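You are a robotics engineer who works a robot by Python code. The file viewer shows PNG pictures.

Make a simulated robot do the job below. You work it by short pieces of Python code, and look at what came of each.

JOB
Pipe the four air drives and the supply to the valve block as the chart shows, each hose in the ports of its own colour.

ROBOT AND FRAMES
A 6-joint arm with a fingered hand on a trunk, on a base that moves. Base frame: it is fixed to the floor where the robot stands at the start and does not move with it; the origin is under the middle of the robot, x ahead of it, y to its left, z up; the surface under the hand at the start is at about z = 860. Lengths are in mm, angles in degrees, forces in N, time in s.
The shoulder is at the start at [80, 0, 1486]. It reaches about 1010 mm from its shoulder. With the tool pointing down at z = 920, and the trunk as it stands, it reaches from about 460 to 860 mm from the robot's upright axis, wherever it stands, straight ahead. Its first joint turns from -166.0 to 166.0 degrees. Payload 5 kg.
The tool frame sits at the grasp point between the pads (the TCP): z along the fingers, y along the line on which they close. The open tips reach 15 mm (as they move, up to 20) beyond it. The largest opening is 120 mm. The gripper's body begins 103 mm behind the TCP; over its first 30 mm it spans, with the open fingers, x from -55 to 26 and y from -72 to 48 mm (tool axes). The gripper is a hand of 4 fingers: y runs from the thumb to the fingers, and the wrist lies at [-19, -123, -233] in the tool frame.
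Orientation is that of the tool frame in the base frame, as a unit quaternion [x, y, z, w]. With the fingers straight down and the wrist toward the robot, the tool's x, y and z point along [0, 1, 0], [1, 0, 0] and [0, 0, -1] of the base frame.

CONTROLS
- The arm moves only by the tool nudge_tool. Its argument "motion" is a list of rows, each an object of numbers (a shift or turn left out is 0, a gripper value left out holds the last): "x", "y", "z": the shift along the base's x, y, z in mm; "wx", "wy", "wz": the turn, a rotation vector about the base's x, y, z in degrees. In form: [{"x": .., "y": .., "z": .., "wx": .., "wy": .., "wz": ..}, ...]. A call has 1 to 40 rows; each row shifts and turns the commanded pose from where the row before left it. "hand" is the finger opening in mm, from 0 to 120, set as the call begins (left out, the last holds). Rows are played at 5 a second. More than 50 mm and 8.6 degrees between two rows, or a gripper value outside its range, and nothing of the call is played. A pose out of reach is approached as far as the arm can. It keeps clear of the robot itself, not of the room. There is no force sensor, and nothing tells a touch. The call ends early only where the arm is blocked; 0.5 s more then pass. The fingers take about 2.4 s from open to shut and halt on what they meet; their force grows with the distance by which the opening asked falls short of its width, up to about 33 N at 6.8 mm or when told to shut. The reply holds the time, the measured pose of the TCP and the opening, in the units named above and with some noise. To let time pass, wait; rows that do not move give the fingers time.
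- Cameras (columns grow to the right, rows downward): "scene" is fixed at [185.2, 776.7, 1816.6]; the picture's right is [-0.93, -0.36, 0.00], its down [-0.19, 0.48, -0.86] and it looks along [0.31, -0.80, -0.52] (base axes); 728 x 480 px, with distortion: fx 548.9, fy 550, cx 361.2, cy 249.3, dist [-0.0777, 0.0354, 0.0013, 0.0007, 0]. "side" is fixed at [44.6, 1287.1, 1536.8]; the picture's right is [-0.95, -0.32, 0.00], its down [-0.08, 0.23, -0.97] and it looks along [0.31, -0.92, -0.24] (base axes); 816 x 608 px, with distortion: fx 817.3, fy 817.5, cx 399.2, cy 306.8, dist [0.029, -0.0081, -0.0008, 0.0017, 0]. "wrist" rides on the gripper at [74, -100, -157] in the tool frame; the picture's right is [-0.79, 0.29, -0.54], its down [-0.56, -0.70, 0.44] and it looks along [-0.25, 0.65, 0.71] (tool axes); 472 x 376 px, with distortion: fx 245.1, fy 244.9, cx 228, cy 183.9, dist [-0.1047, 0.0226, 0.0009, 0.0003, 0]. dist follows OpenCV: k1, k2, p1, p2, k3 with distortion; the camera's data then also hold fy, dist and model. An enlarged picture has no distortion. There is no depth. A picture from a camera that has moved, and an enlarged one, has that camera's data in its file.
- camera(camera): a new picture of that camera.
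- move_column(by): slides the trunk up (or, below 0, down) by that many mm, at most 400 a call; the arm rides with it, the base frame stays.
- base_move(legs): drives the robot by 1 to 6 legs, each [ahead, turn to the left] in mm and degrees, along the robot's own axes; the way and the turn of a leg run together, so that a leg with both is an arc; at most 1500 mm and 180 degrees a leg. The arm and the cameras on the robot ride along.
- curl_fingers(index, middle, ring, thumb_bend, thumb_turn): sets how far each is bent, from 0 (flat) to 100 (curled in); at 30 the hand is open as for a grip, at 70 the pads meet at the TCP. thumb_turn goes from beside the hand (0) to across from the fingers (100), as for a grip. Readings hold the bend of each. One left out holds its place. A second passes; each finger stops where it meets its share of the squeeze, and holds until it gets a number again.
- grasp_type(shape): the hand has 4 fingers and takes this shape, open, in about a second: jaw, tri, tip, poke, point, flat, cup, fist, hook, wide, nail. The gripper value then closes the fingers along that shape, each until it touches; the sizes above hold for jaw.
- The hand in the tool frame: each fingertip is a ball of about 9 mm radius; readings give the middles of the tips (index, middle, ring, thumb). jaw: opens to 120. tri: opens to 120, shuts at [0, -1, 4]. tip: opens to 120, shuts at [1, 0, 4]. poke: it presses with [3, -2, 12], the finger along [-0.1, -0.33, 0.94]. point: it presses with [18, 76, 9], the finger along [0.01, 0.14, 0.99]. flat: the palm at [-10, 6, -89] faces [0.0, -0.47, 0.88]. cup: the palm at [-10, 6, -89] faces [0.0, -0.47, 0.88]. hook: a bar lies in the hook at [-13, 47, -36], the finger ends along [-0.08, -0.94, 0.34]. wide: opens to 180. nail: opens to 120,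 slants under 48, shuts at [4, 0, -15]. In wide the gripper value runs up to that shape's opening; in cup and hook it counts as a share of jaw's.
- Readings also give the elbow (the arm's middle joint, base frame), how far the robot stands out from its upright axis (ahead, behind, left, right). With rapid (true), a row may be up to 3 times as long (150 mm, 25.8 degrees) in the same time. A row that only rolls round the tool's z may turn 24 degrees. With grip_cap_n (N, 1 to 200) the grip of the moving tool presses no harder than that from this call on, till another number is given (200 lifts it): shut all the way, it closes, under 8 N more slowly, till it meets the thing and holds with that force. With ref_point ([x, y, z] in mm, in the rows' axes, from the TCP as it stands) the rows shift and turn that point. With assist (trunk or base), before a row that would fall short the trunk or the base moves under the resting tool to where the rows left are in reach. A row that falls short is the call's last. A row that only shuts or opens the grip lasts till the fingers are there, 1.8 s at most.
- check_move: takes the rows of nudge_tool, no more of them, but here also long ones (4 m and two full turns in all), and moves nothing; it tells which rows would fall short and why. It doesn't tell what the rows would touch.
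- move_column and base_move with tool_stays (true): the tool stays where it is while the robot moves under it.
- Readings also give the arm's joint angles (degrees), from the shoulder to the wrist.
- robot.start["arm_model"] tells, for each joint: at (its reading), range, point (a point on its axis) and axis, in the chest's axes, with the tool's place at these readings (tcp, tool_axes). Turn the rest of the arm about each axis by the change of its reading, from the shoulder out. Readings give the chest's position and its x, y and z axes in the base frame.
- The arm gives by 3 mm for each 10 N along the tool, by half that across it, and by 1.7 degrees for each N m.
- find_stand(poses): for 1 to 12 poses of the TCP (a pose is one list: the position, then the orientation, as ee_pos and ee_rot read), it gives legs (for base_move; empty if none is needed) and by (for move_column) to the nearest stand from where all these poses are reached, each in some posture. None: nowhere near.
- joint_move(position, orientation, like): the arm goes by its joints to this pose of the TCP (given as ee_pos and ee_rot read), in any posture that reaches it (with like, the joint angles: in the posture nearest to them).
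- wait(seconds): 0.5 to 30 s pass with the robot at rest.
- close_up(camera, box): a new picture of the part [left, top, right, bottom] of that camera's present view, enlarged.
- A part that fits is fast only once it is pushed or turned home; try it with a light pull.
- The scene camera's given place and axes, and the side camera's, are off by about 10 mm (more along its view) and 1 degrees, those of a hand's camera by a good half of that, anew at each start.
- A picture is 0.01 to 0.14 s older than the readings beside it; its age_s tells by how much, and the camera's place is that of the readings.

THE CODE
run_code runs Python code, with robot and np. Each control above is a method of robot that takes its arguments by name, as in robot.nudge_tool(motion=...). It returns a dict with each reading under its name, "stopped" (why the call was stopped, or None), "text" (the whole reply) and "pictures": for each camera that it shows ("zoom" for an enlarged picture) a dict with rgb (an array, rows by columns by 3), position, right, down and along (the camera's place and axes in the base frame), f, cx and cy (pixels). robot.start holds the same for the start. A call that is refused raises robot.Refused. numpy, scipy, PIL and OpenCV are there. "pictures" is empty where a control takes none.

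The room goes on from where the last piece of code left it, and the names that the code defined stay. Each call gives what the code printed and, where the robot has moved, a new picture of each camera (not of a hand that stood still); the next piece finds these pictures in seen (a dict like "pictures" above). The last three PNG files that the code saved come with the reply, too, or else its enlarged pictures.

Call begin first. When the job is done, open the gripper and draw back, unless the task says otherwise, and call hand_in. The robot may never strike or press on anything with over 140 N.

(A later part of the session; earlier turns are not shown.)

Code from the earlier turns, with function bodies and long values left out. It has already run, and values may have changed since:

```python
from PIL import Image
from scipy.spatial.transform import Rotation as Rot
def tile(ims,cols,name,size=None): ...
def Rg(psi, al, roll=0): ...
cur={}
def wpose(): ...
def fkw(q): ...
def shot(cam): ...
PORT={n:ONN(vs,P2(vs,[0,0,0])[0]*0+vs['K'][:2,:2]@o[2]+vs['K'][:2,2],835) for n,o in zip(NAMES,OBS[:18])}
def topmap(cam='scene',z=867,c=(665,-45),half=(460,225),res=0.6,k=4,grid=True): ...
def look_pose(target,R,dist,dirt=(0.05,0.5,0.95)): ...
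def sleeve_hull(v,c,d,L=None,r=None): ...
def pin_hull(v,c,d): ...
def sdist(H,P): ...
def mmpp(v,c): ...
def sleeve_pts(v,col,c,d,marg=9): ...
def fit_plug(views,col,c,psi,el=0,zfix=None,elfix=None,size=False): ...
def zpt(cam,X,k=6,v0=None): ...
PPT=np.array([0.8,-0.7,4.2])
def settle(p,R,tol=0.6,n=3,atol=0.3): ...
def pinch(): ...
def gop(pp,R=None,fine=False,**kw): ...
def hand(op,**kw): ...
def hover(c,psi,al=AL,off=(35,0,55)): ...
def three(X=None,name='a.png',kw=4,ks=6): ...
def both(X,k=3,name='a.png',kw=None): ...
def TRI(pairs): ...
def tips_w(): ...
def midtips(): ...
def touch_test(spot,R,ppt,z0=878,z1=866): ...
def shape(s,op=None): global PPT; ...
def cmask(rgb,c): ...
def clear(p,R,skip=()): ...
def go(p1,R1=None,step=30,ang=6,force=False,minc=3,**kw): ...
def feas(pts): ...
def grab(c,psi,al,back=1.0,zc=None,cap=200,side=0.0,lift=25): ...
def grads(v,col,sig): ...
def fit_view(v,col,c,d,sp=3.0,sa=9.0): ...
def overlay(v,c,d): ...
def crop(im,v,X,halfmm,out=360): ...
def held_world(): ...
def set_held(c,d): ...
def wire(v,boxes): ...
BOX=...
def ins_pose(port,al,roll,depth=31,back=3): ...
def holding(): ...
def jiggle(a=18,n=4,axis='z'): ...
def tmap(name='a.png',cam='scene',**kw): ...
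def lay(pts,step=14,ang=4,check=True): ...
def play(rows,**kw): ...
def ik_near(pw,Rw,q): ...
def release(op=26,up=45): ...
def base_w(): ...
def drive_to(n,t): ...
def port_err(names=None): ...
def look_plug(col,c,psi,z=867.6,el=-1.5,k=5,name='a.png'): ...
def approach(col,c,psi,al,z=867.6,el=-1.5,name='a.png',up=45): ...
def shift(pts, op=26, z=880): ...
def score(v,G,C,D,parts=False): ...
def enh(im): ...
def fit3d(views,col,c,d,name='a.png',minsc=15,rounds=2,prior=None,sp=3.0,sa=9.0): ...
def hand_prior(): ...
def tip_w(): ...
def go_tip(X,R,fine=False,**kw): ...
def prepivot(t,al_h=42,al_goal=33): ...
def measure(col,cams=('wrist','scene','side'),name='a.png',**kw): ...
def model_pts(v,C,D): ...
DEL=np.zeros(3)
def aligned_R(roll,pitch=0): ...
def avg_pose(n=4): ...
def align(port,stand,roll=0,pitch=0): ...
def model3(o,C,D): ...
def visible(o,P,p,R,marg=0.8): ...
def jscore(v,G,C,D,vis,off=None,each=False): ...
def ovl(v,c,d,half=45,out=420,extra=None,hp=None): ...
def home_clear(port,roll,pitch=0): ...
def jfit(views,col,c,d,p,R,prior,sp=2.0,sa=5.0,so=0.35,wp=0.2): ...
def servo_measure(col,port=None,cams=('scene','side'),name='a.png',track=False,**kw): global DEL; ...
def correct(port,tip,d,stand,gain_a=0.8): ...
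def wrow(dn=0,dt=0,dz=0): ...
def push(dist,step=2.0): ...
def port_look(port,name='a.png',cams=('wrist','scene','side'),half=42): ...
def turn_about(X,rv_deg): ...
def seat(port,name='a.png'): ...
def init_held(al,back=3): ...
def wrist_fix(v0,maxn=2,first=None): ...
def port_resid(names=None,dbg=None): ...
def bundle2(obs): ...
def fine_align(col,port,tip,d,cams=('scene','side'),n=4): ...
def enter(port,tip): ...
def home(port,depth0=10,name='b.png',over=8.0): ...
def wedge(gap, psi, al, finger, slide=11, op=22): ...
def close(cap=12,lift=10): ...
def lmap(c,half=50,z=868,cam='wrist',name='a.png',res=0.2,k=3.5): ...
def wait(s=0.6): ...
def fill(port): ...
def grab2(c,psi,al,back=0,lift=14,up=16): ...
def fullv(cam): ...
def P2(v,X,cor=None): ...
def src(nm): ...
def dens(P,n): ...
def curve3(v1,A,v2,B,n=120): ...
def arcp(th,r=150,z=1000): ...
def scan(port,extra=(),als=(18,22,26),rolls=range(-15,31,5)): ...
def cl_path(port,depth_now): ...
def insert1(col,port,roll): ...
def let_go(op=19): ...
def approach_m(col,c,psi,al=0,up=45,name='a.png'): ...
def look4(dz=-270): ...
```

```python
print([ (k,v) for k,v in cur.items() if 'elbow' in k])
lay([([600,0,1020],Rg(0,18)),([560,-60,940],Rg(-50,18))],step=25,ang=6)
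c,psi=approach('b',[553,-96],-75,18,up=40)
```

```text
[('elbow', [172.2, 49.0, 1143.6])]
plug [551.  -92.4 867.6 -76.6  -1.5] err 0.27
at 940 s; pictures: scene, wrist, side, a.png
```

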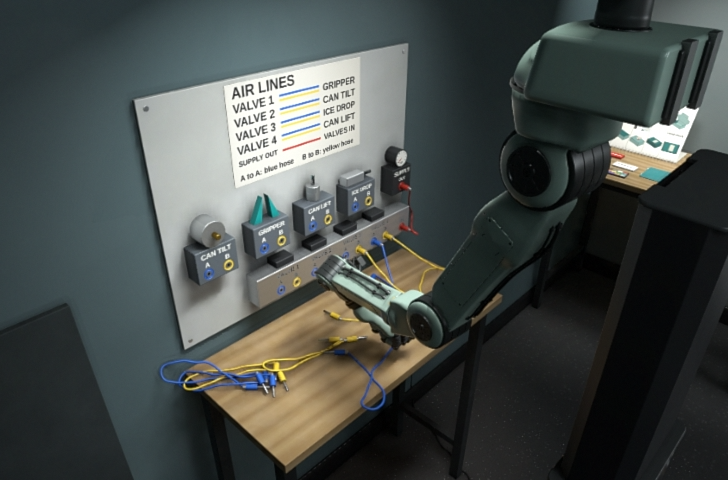

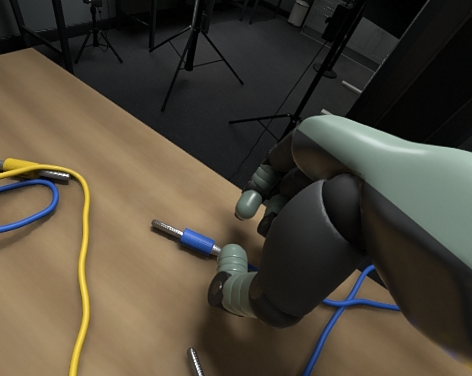

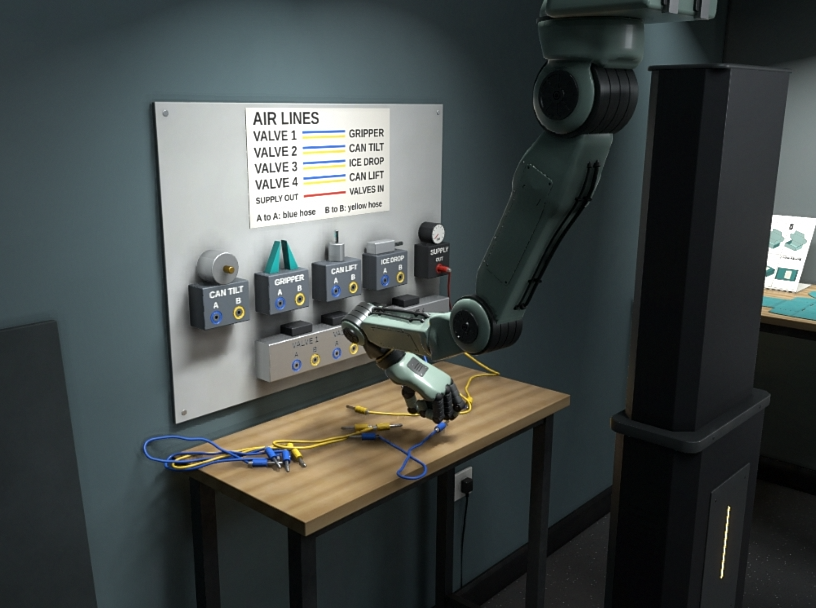

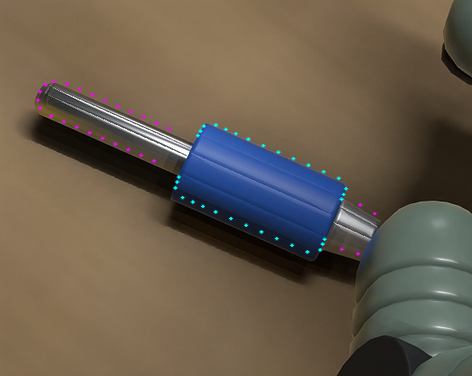

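```python
grab(c,-75,20,back=3,lift=24);init_held(19)
assert holding()
lay([([580,-100,930],Rg(-45,20)),([650,-130,970],Rg(-10,20)),([715,-158,995],Rg(8,20,4))],step=10)
p_='V3A';col='b'
go_tip(PORT[p_]+[-32,0,0],Rg(8,20,4),step=12,ang=4);wait(0.8)
tip,d,vv=servo_measure(col,p_,sp=2.5,sa=6)
print([(r,home_clear(p_,r)[:2]) for r in (-26,-4,0)])
```

```text
down [ 0.1 -0.9  0.3]
closed 7.8 [4.3, 11.3, -14.6] [2.4, -15.3, -16.9]
lifted 7.5 [5.9, 11.8, -15.4] [2.6, -16.6, -16.7]
del [ 0.7  0.6 -0. ] ['V3A', 'V2B'] [('wr', 58, 0.45), ('sc', 29, 0.47), ('si', 33, 0.57)] off [ 2.1 -1.   3.4] al 18.4 yaw -1.3
  tip-port [-32.2   1.7   2.6] dir t 9.4 z 1.9
[(-26, (9.3, 'cam-11-1')), (-4, (-7.0, 'cam-1-1-1')), (0, (-7.0, 'cam-1-1-1'))]
at 955 s; pictures: scene, wrist, side, a.png
```

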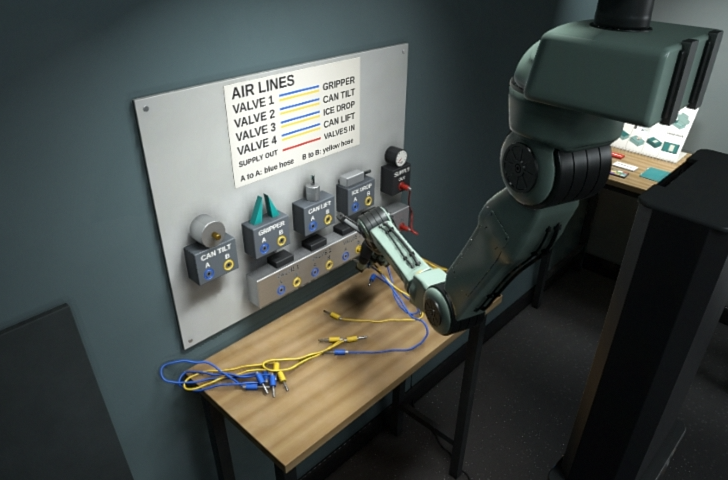

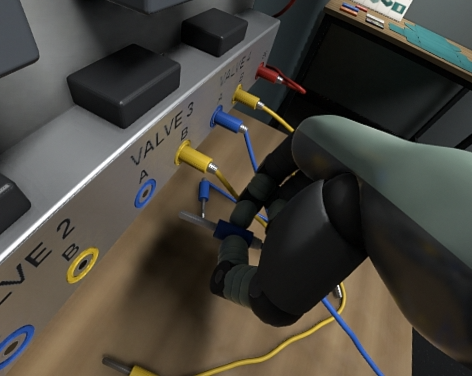

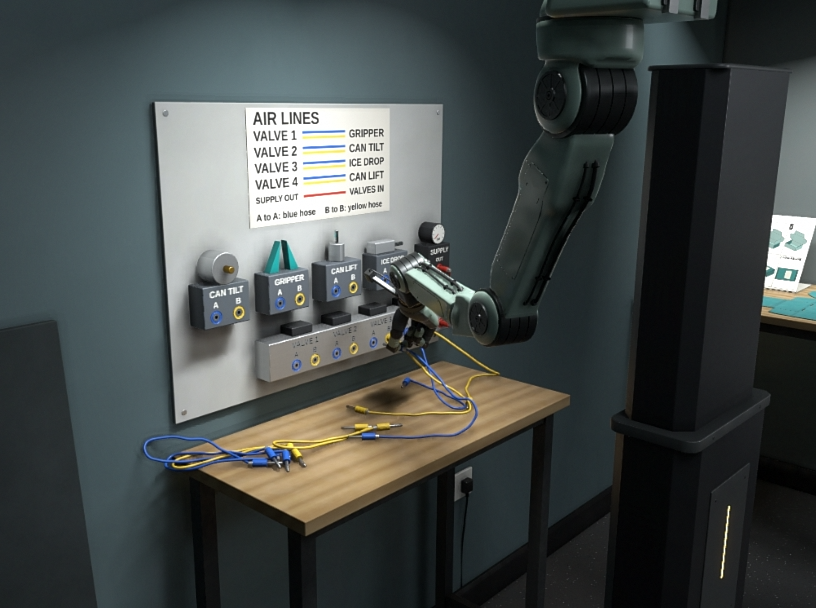

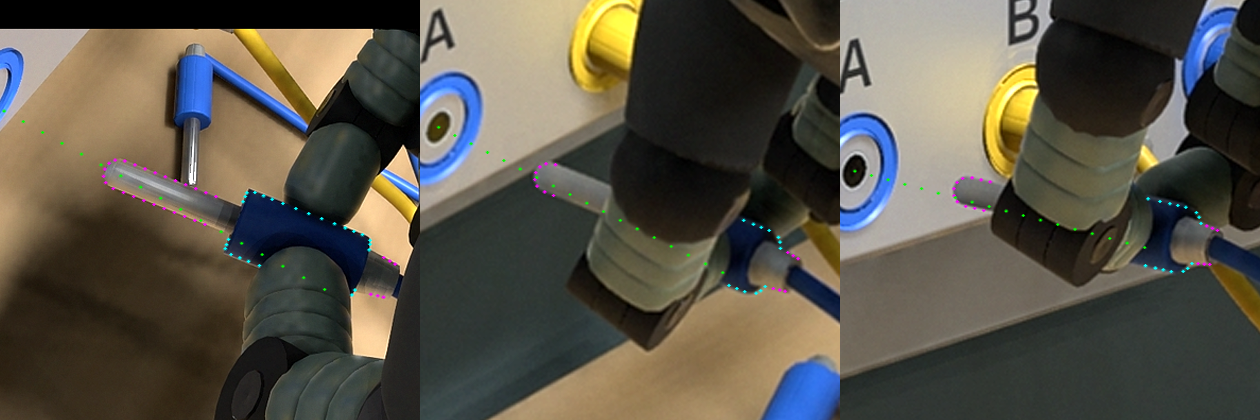

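```python
align(p_,14,-2)
tip,d,vv=servo_measure(col,p_,track=True,sa=2,sp=1.5)
tip,d,ok=fine_align(col,p_,tip,d);print(ok,cur['opening'])
print(cl_path(p_,-(PORT[p_]-tip)[0]))
def cl_after(X,rv,dn):
    p,R=wpose();Q=Rot.from_rotvec(np.radians(rv)).as_matrix();X=np.array(X,float)
    return clear(X+Q@(p-X)+DEL+[dn,0,0],Q@R)
st=(PORT[p_]-tip)[0]
print([(a,cl_after(tip-DEL,[0,-a,0],st+8)) for a in (0,2,3,4,5)])
```

```text
del [0.2 0.  0. ] ['V3A', 'V2B'] [('wr', 58, 0.45), ('sc', 27, 0.17), ('si', 26, 0.15)] off [ 1.7 -1.7  4.3] al 18.5 yaw -1.6
  tip-port [-12.9  -0.8  -0.5] dir t 0.0 z -0.1
del [-0.4 -0.3  0.1] ['V3A', 'V2B'] [('wr', 57, 0.45), ('sc', 25, 0.15), ('si', 28, 0.19)] off [ 3.4 -1.5  4.5] al 18.8 yaw -1.4
  tip-port [-6.8 -0.1  0.6] dir t -0.2 z -0.4
True 7.3
[(10, (-3.8, 'cam-1-1-1', 'lift')), (20, (-7.0, 'cam-1-1-1', 'lift')), (30, (-7.0, 'cam-1-1-1', 'lift')), (33, (-7.0, 'cam-1-1-1', 'lift'))]
[(0, (-1.8, 'cam-1-1-1', 'lift')), (2, (4.3, 'cam-1-1-1', 'lift')), (3, (7.2, 'cam-1-11', 'lift')), (4, (10.1, 'cam-1-11', 'lift')), (5, (12.9, 'cam-1-11', 'lift'))]
at 960 s; pictures: scene, wrist, side, a.png
```

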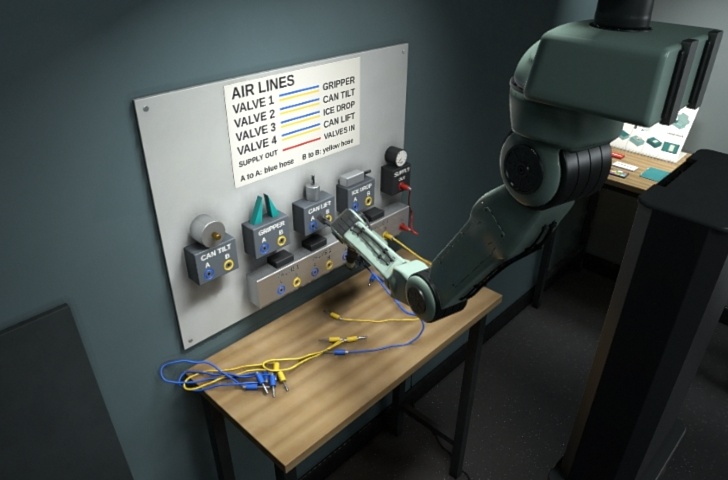

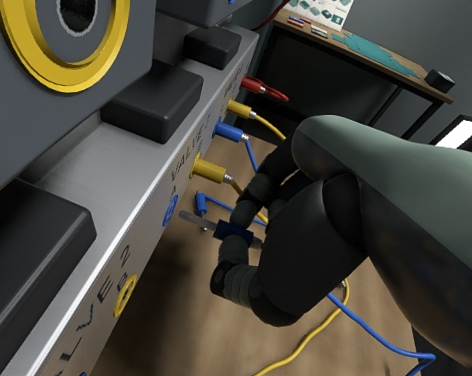

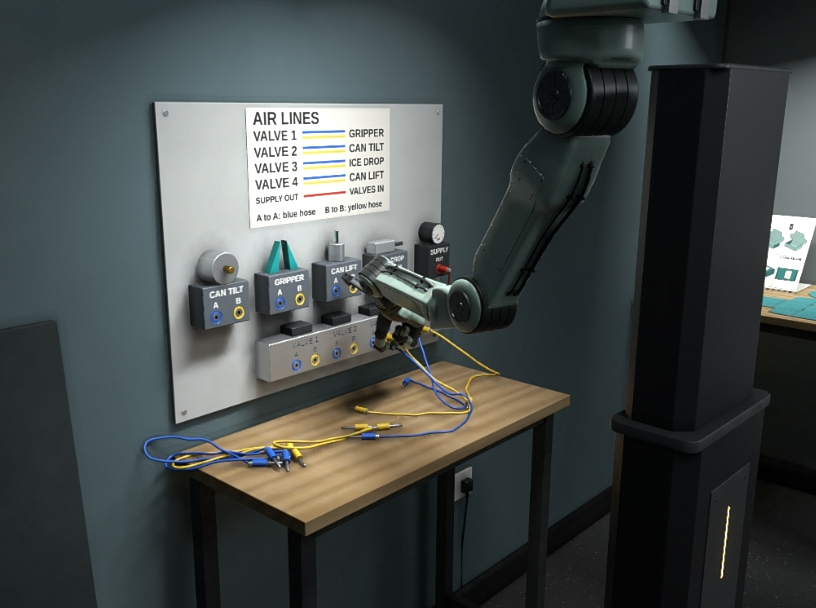

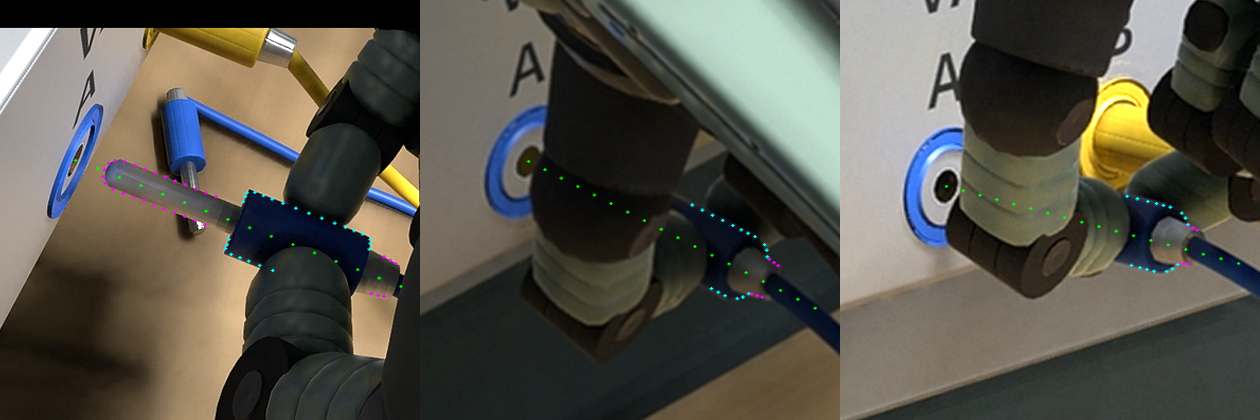

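```python
turn_about(tip-DEL,[0,-3,0]);wait(0.3)
p,R=wpose();t2=tip_w()+DEL;print((t2-PORT[p_]).round(1))
e=PORT[p_]-t2;play([wrow(0,e[1],e[2]),{}]);wait(0.3);t2=tip_w()+DEL;print((t2-PORT[p_]).round(1))
m=push((PORT[p_]-t2)[0]+8)
ims=port_look(p_)
```

```text
[-5.6 -1.   0.9]
[-7.1 -0.6 -0.6]
push 15.107354313589894 moved [15.   0.  -0.7] rot [ 0.   0.  -0.2] 6.9 [6.1, 10.2, -14.7] [4.0, -15.7, -16.9]
at 965 s; pictures: scene, wrist, side, a.png
```

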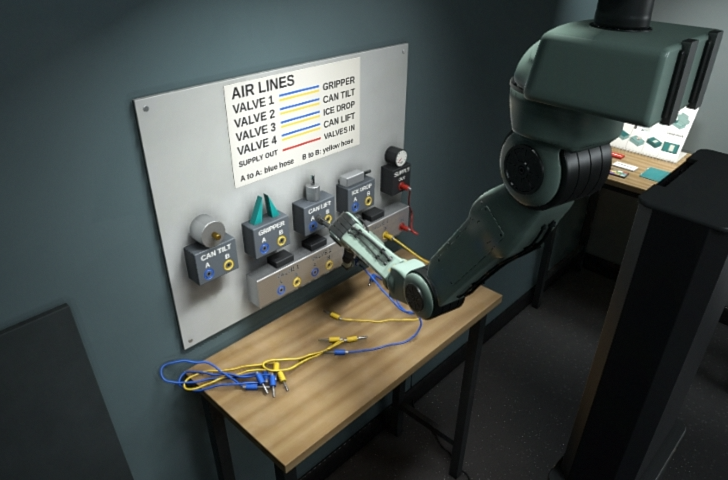

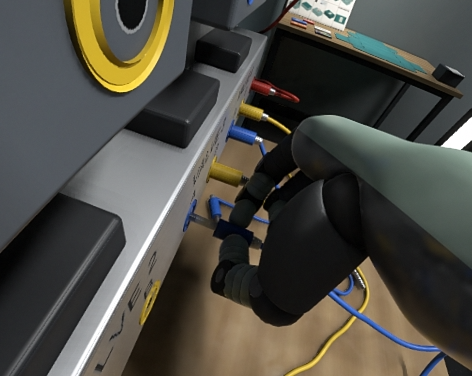

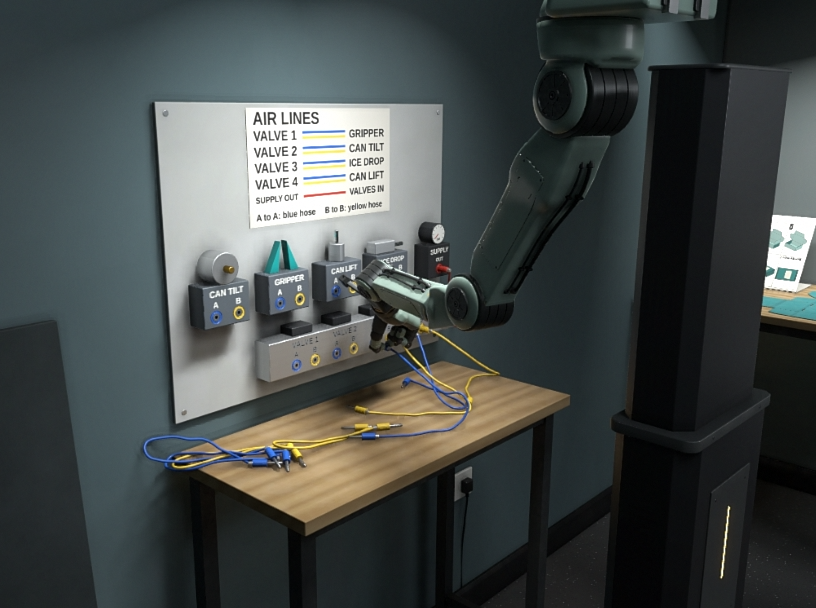

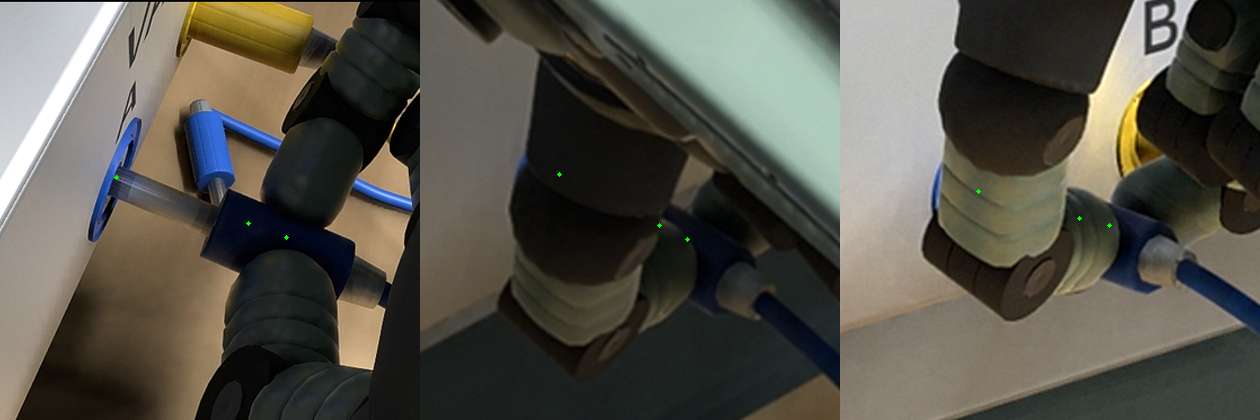

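```python
c_,d_=held_world();M_=PORT[p_]-DEL
p,R=wpose()
print([(a,cl_after(c_,-a*d_,0)) for a in (6,12,18,24)])
turn_about(c_,-24*d_);wait(0.3)
c_,d_=held_world();print(d_.round(3),(tip_w()+DEL-PORT[p_]).round(1))
rv=np.degrees(np.cross(d_,[1,0,0]));print(rv,cl_after(M_,rv,0),cl_after(M_,rv,12),cl_after(M_,rv,24))
```

```text
[(6, (5.8, 'cam-1-1-1', 'lift')), (12, (5.0, 'cam-1-1-1', 'lift')), (18, (5.3, 'cam-1-11', 'lift')), (24, (19.4, 'cam-1-11', 'lift'))]
[ 0.999 -0.006  0.044] [ 8.7 -1.1 -2.1]
[-0.     2.496  0.331] (17.0, 'cam-11-1', 'coil0') (9.4, 'cam-11-1', 'coil0') (7.9, 'cam-11-1', 'coil0')
at 970 s; pictures: scene, wrist, side
```

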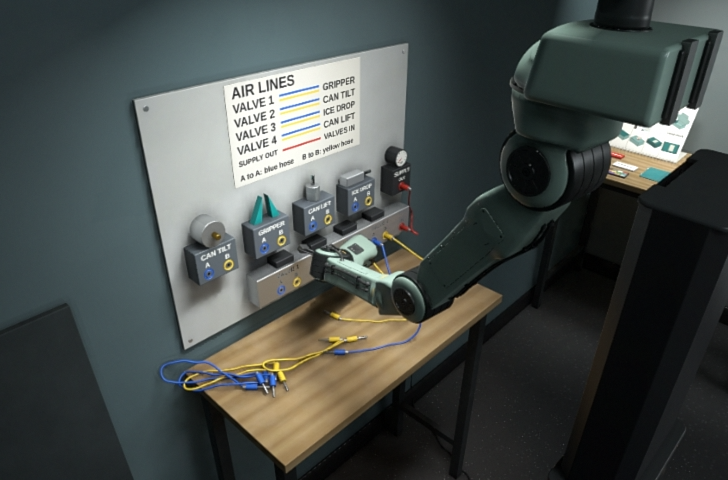

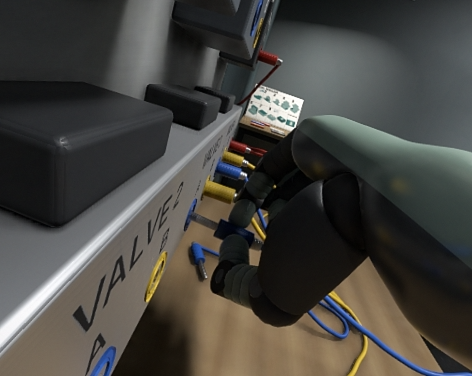

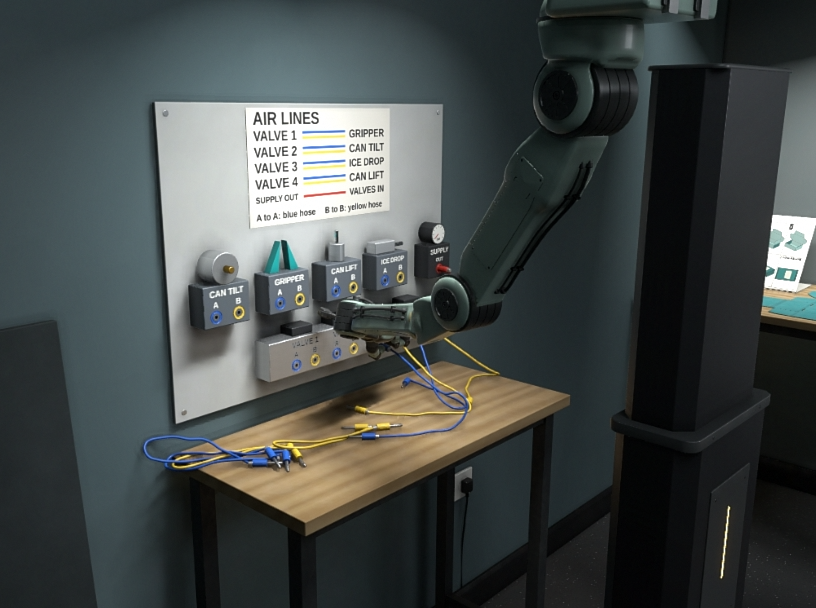

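```python
turn_about(M_,rv);wait(0.3)
e=PORT[p_]-tip_w()-DEL;print(e.round(1));play([wrow(1.3,0.7*e[1],0.7*e[2]),{}]);wait(0.3)
print((tip_w()+DEL-PORT[p_]).round(1),cl_path(p_,10))
tot=home(p_)
ims=port_look(p_)
```

```text
[-9.  -0.2  1.3]
[10.5 -0.1 -1.6] [(10, (15.7, 'cam-11-1', 'coil0')), (20, (9.8, 'cam-11-1', 'coil0')), (30, (8.4, 'cam-11-1', 'coil0')), (33, (8.4, 'cam-11-1', 'coil0'))]
push 12 moved [8.8 0.5 0.8] rot [-0.1 -0.   0.1] 7.1 [5.5, 10.7, -15.4] [3.2, -15.7, -17.1]
push 8 moved [ 5.7 -1.   0.3] rot [ 0.  -0.1  0.1] 7.3 [5.5, 10.7, -15.4] [2.8, -14.6, -16.4]
push 4.0 moved [ 2.4  0.2 -0.8] rot [0. 0. 0.] 7.3 [5.5, 10.7, -15.4] [2.4, -15.4, -18.2]
push 4.0 moved [ 6.5 -0.1  0.7] rot [0. 0. 0.] 7.3 [5.5, 10.7, -15.4] [3.2, -14.5, -17.0]
travel 23.4 lag 4.6
push -8.056886399356927 moved [-2.1  1.7 -0.8] rot [ 0.1  0.3 -0. ] 6.4 [4.6, 9.6, -15.2] [3.9, -15.9, -17.3]
push 2.0 moved [0. 0. 0.] rot [0. 0. 0.] 6.4 [4.6, 9.6, -15.2] [3.9, -15.9, -17.3]
at 981 s; pictures: scene, wrist, side, b.png, a.png
```

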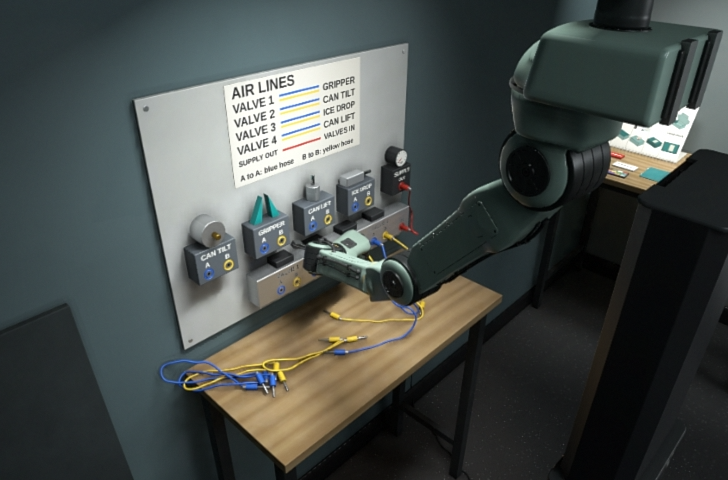

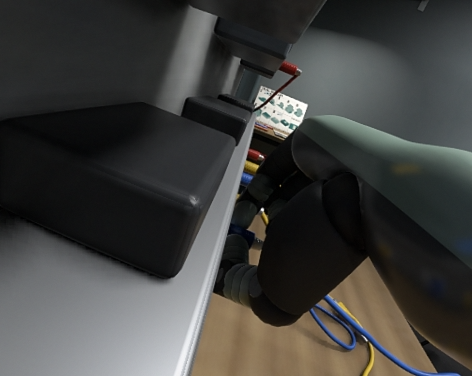

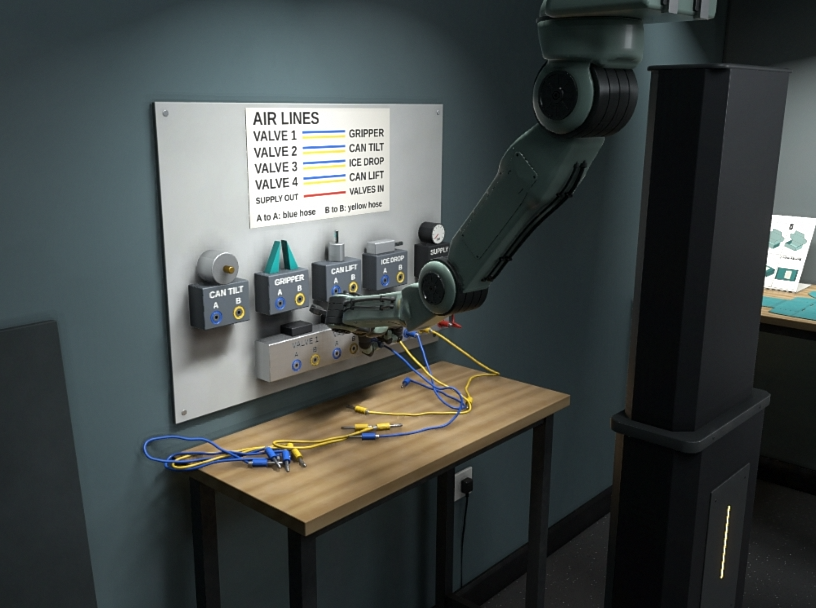

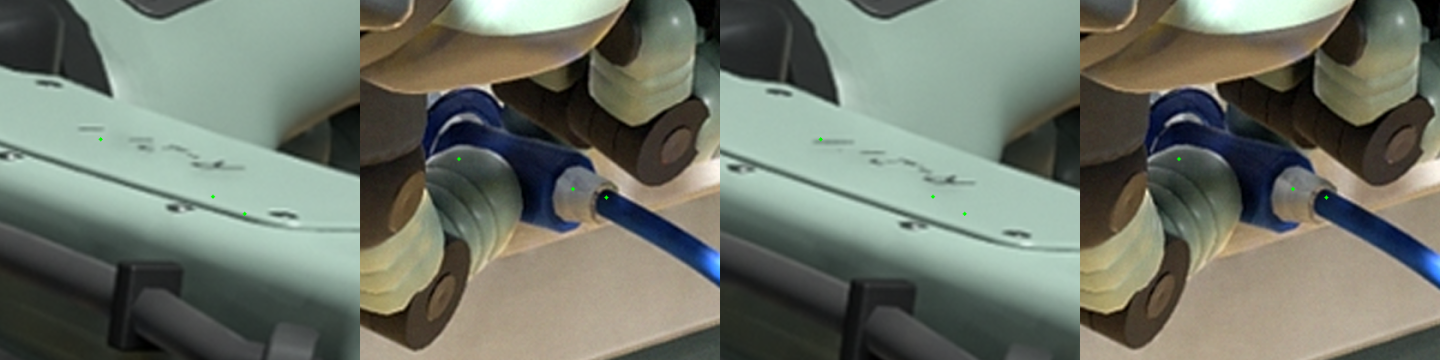

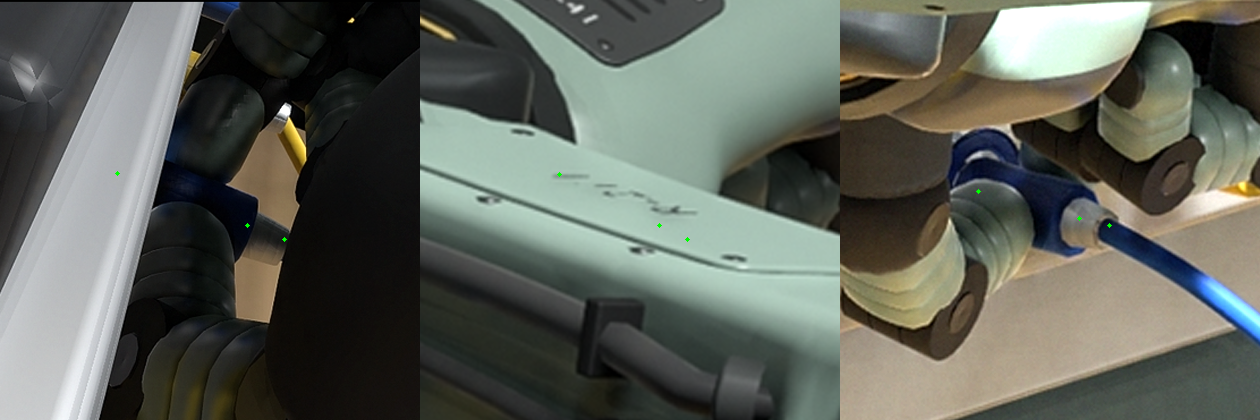

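```python
let_go();fill(p_)
lay([(pinch()+[-40,0,20],Rg(10,24,-10)),([640,-230,1090],Rg(45,25))],step=15);wait(0.5)
def seats(names,cam='side',name='b.png',cols=None):
    ims=[]
    for n in names: ims+=port_look(n,None,(cam,),32)
    tile(ims,cols or len(ims),name,360)
seats(['V3A','V3B','V4A','V4B'],'wrist','a.png');seats(['V3A','V3B','V4A','V4B'],'side','b.png')
```

```text
opening 21.2 [4.6, 18.8, -14.6] [2.9, -20.0, -17.1]
at 989 s; pictures: scene, wrist, side, a.png, b.png
```

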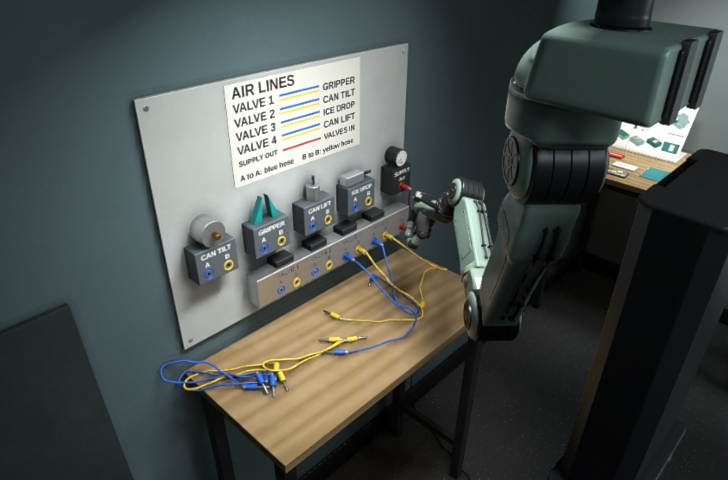

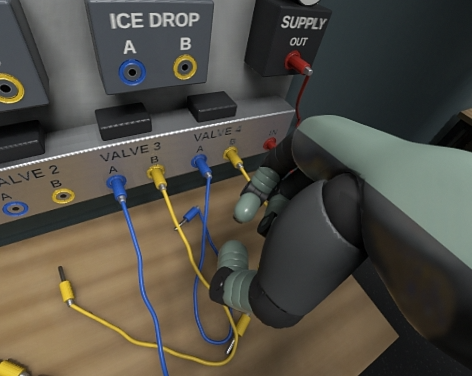

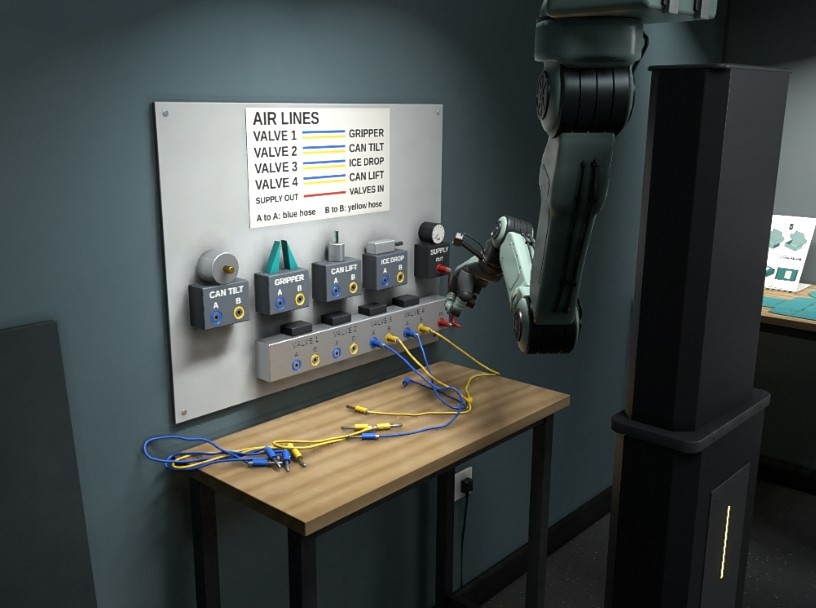

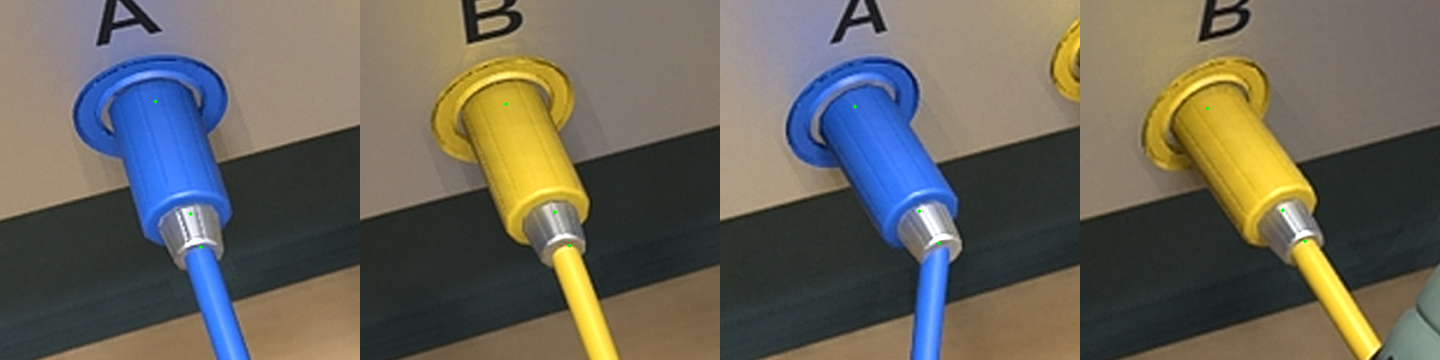

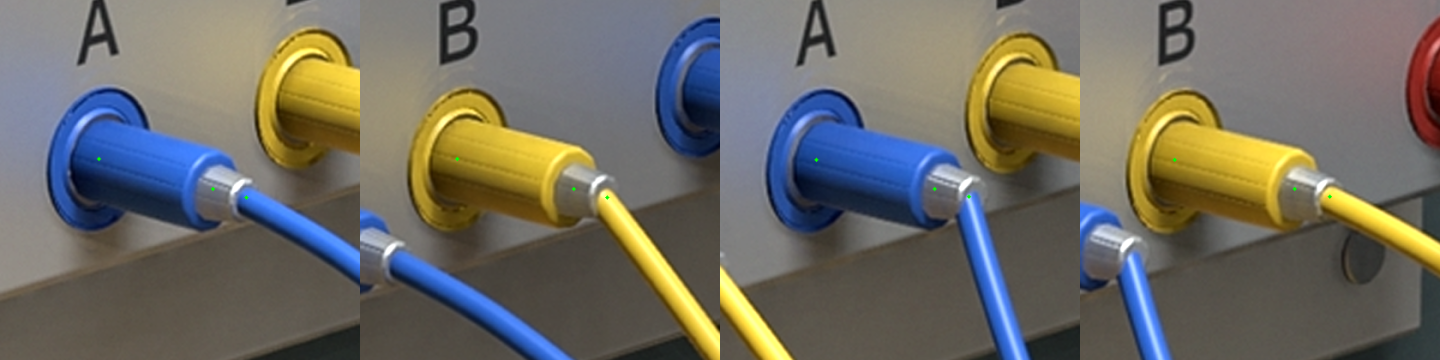

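```python
def fix_del():
    global DEL
    wait(0.5);dl,used=wrist_fix(shot('wrist'))
    if used: DEL=dl
    print('del',DEL.round(1),used)
hand(18,grip_cap_n=200)
R=Rg(0,38,-1);X=PORT['V4A']+[-19,-1.5,4.5]
bx=BOX.pop('plugV4A')
feas([(X+[-50,0,40],R),(X+[-10,0,22],R),(X,R)])
lay([(X+[-50,0,45],R),(X+[-10,0,24],R)],step=14);fix_del()
gop(X+[-4,0,14]-DEL,R,step=6,fine=True)
BOX['plugV4A']=bx
ims=port_look('V4A')
```

```text
opening 17.5 [3.5, 18.5, -15.1] [3.5, -19.0, -16.3]
[ 745. -282. 1036.] margin 34 jump 11 [ 29.  22.   0.  74. -22. -49.  79.] (74.1, 'iPIP', 'plugV4B')
[ 785. -282. 1018.] margin 43 jump 7 [ 27.  28.   0.  61. -26. -43.  86.] (34.8, 'rPIP', 'plugV4B')
[ 795. -282.  996.] margin 49 jump 8 [ 27.  31.   0.  53. -30. -39.  90.] (16.8, 'iPIP', 'plugV4B')
del [ 1.  -0.1  0.6] ['iceB', 'iceA']
at 997 s; pictures: scene, wrist, side, a.png
```

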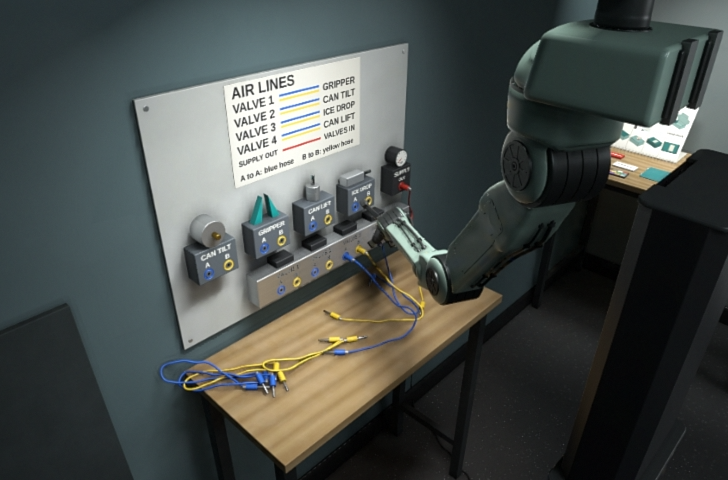

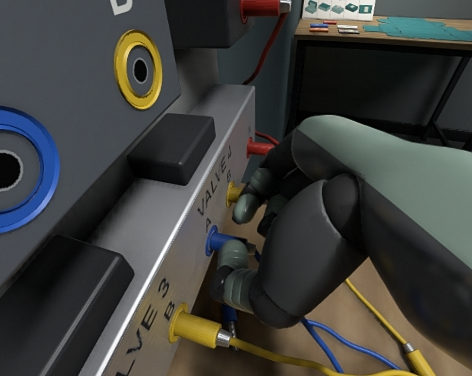

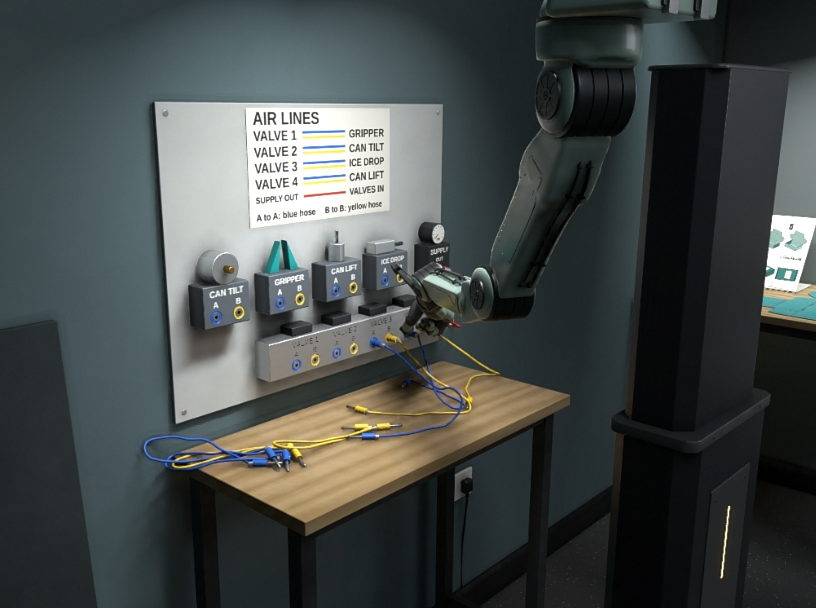

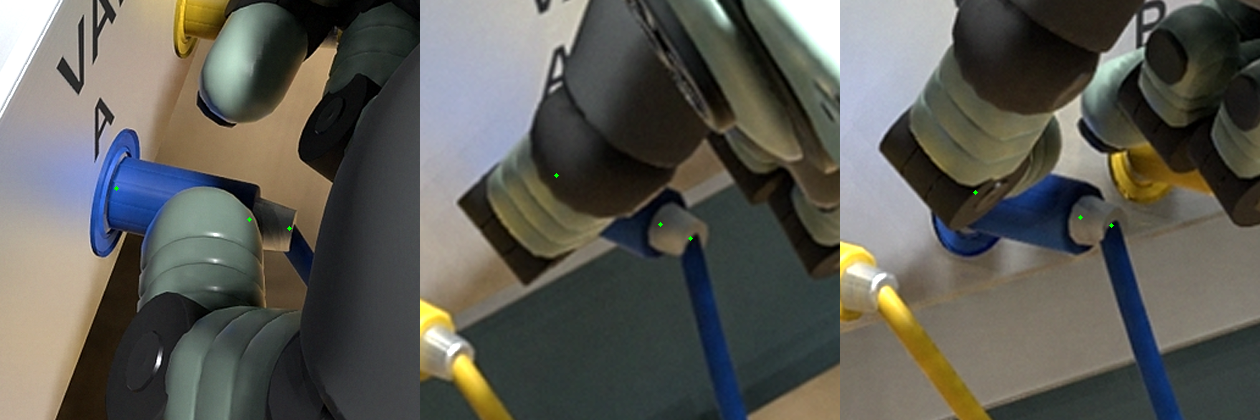

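```python
bx=BOX.pop('plugV4A')
gop(X-DEL,R,step=4,fine=True);BOX['plugV4A']=bx
close(200,0)
m=push(4)[0]+push(4)[0];a=port_look('V4A',None)
push(-(8-m)-1)
let_go()
lay([(pinch()+[-40,0,20],Rg(15,30)),([640,-230,1090],Rg(45,25))],step=15);wait(0.5)
tile(a,3,'a.png');seats(['V3A','V3B','V4A','V4B'],'side','b.png')
```

```text
closed 7.1 [5.0, 12.4, -14.2] [2.3, -15.2, -17.6]
push 4 moved [2.1 0.8 0.1] rot [-0.1 -0.  -0.1] 7.1 [4.4, 12.4, -14.0] [1.9, -14.3, -17.1]
push 4 moved [-0.4 -0.4 -1.3] rot [ 0.1  0.1 -0.1] 7.1 [4.6, 12.1, -15.7] [1.9, -14.3, -17.1]
push -7.32321125212502 moved [-0.5  0.4  0.5] rot [-0.1 -0.1  0.2] 6.5 [5.1, 12.3, -14.0] [2.3, -15.0, -17.2]
opening 19.9 [4.0, 19.1, -14.6] [1.5, -19.8, -17.3]
at 1014 s; pictures: scene, wrist, side, a.png, b.png
```

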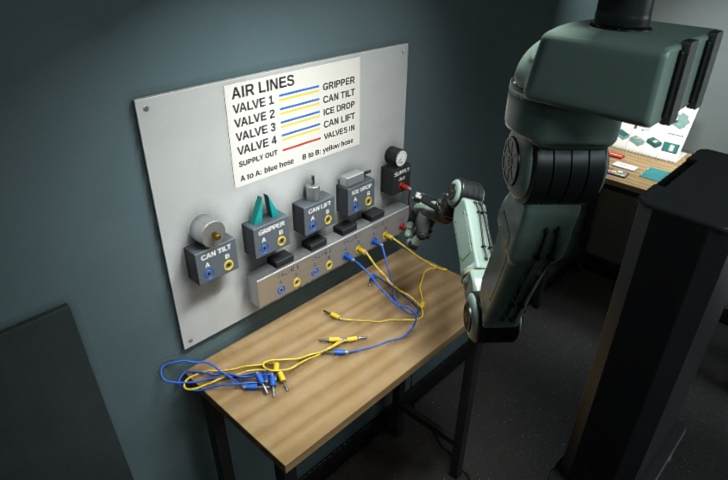

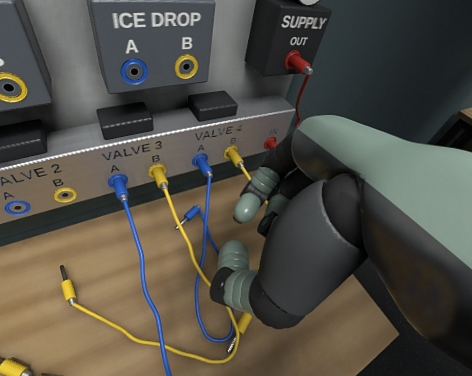

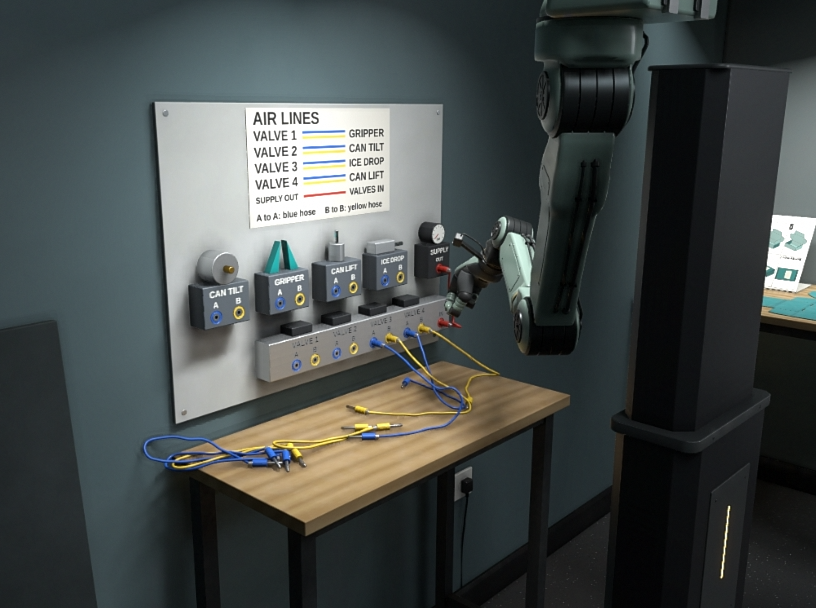

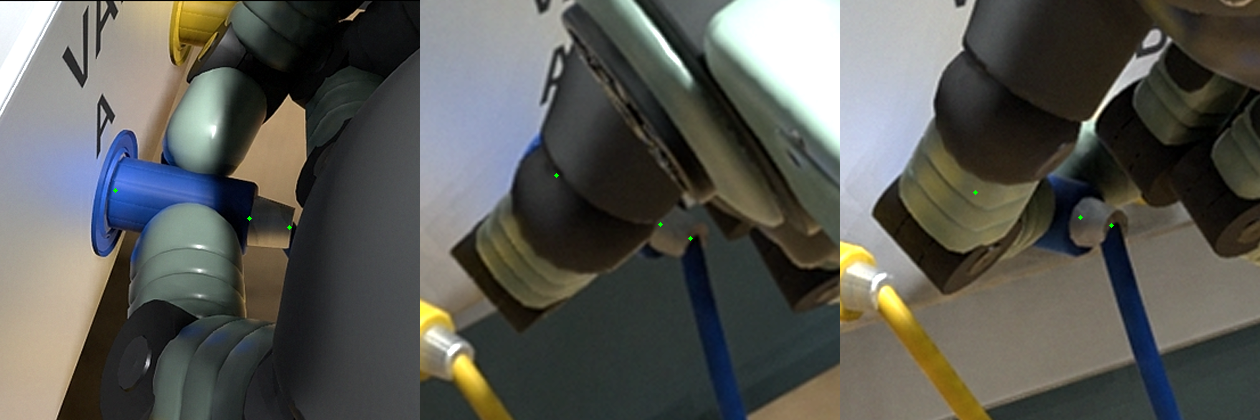

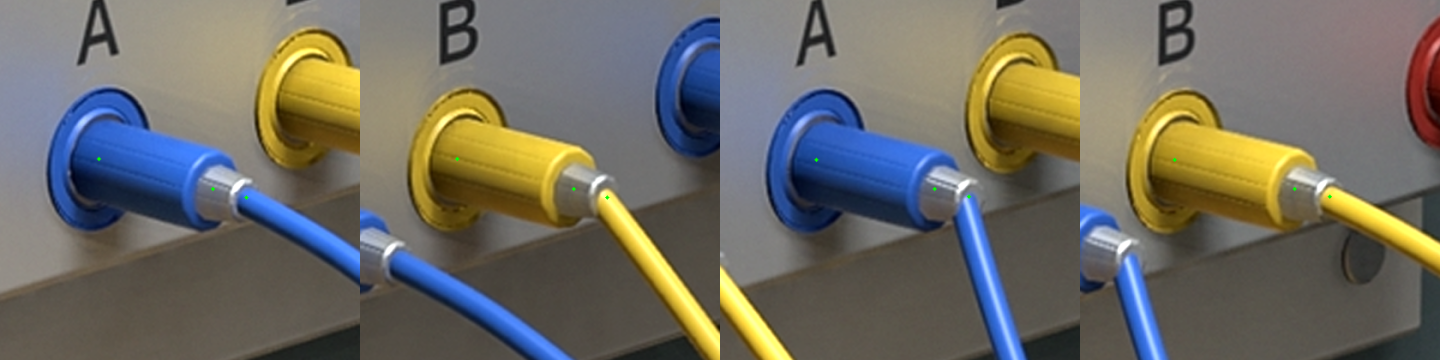

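```python
R=Rg(60,8)
p=look_pose([660,-20,865],R,340,dirt=(-0.05,0.45,0.9))
print(p+R@PPT)
lay([(p+R@PPT,R)],step=25,ang=6);wait(0.6)
Image.fromarray(topmap('wrist',z=866,c=(660,30),half=(170,150),res=0.32,k=3,grid=True)).save('a.png')
```

```text
[ 577.11   -59.239 1018.527]
at 1016 s; pictures: scene, wrist, side, a.png
```

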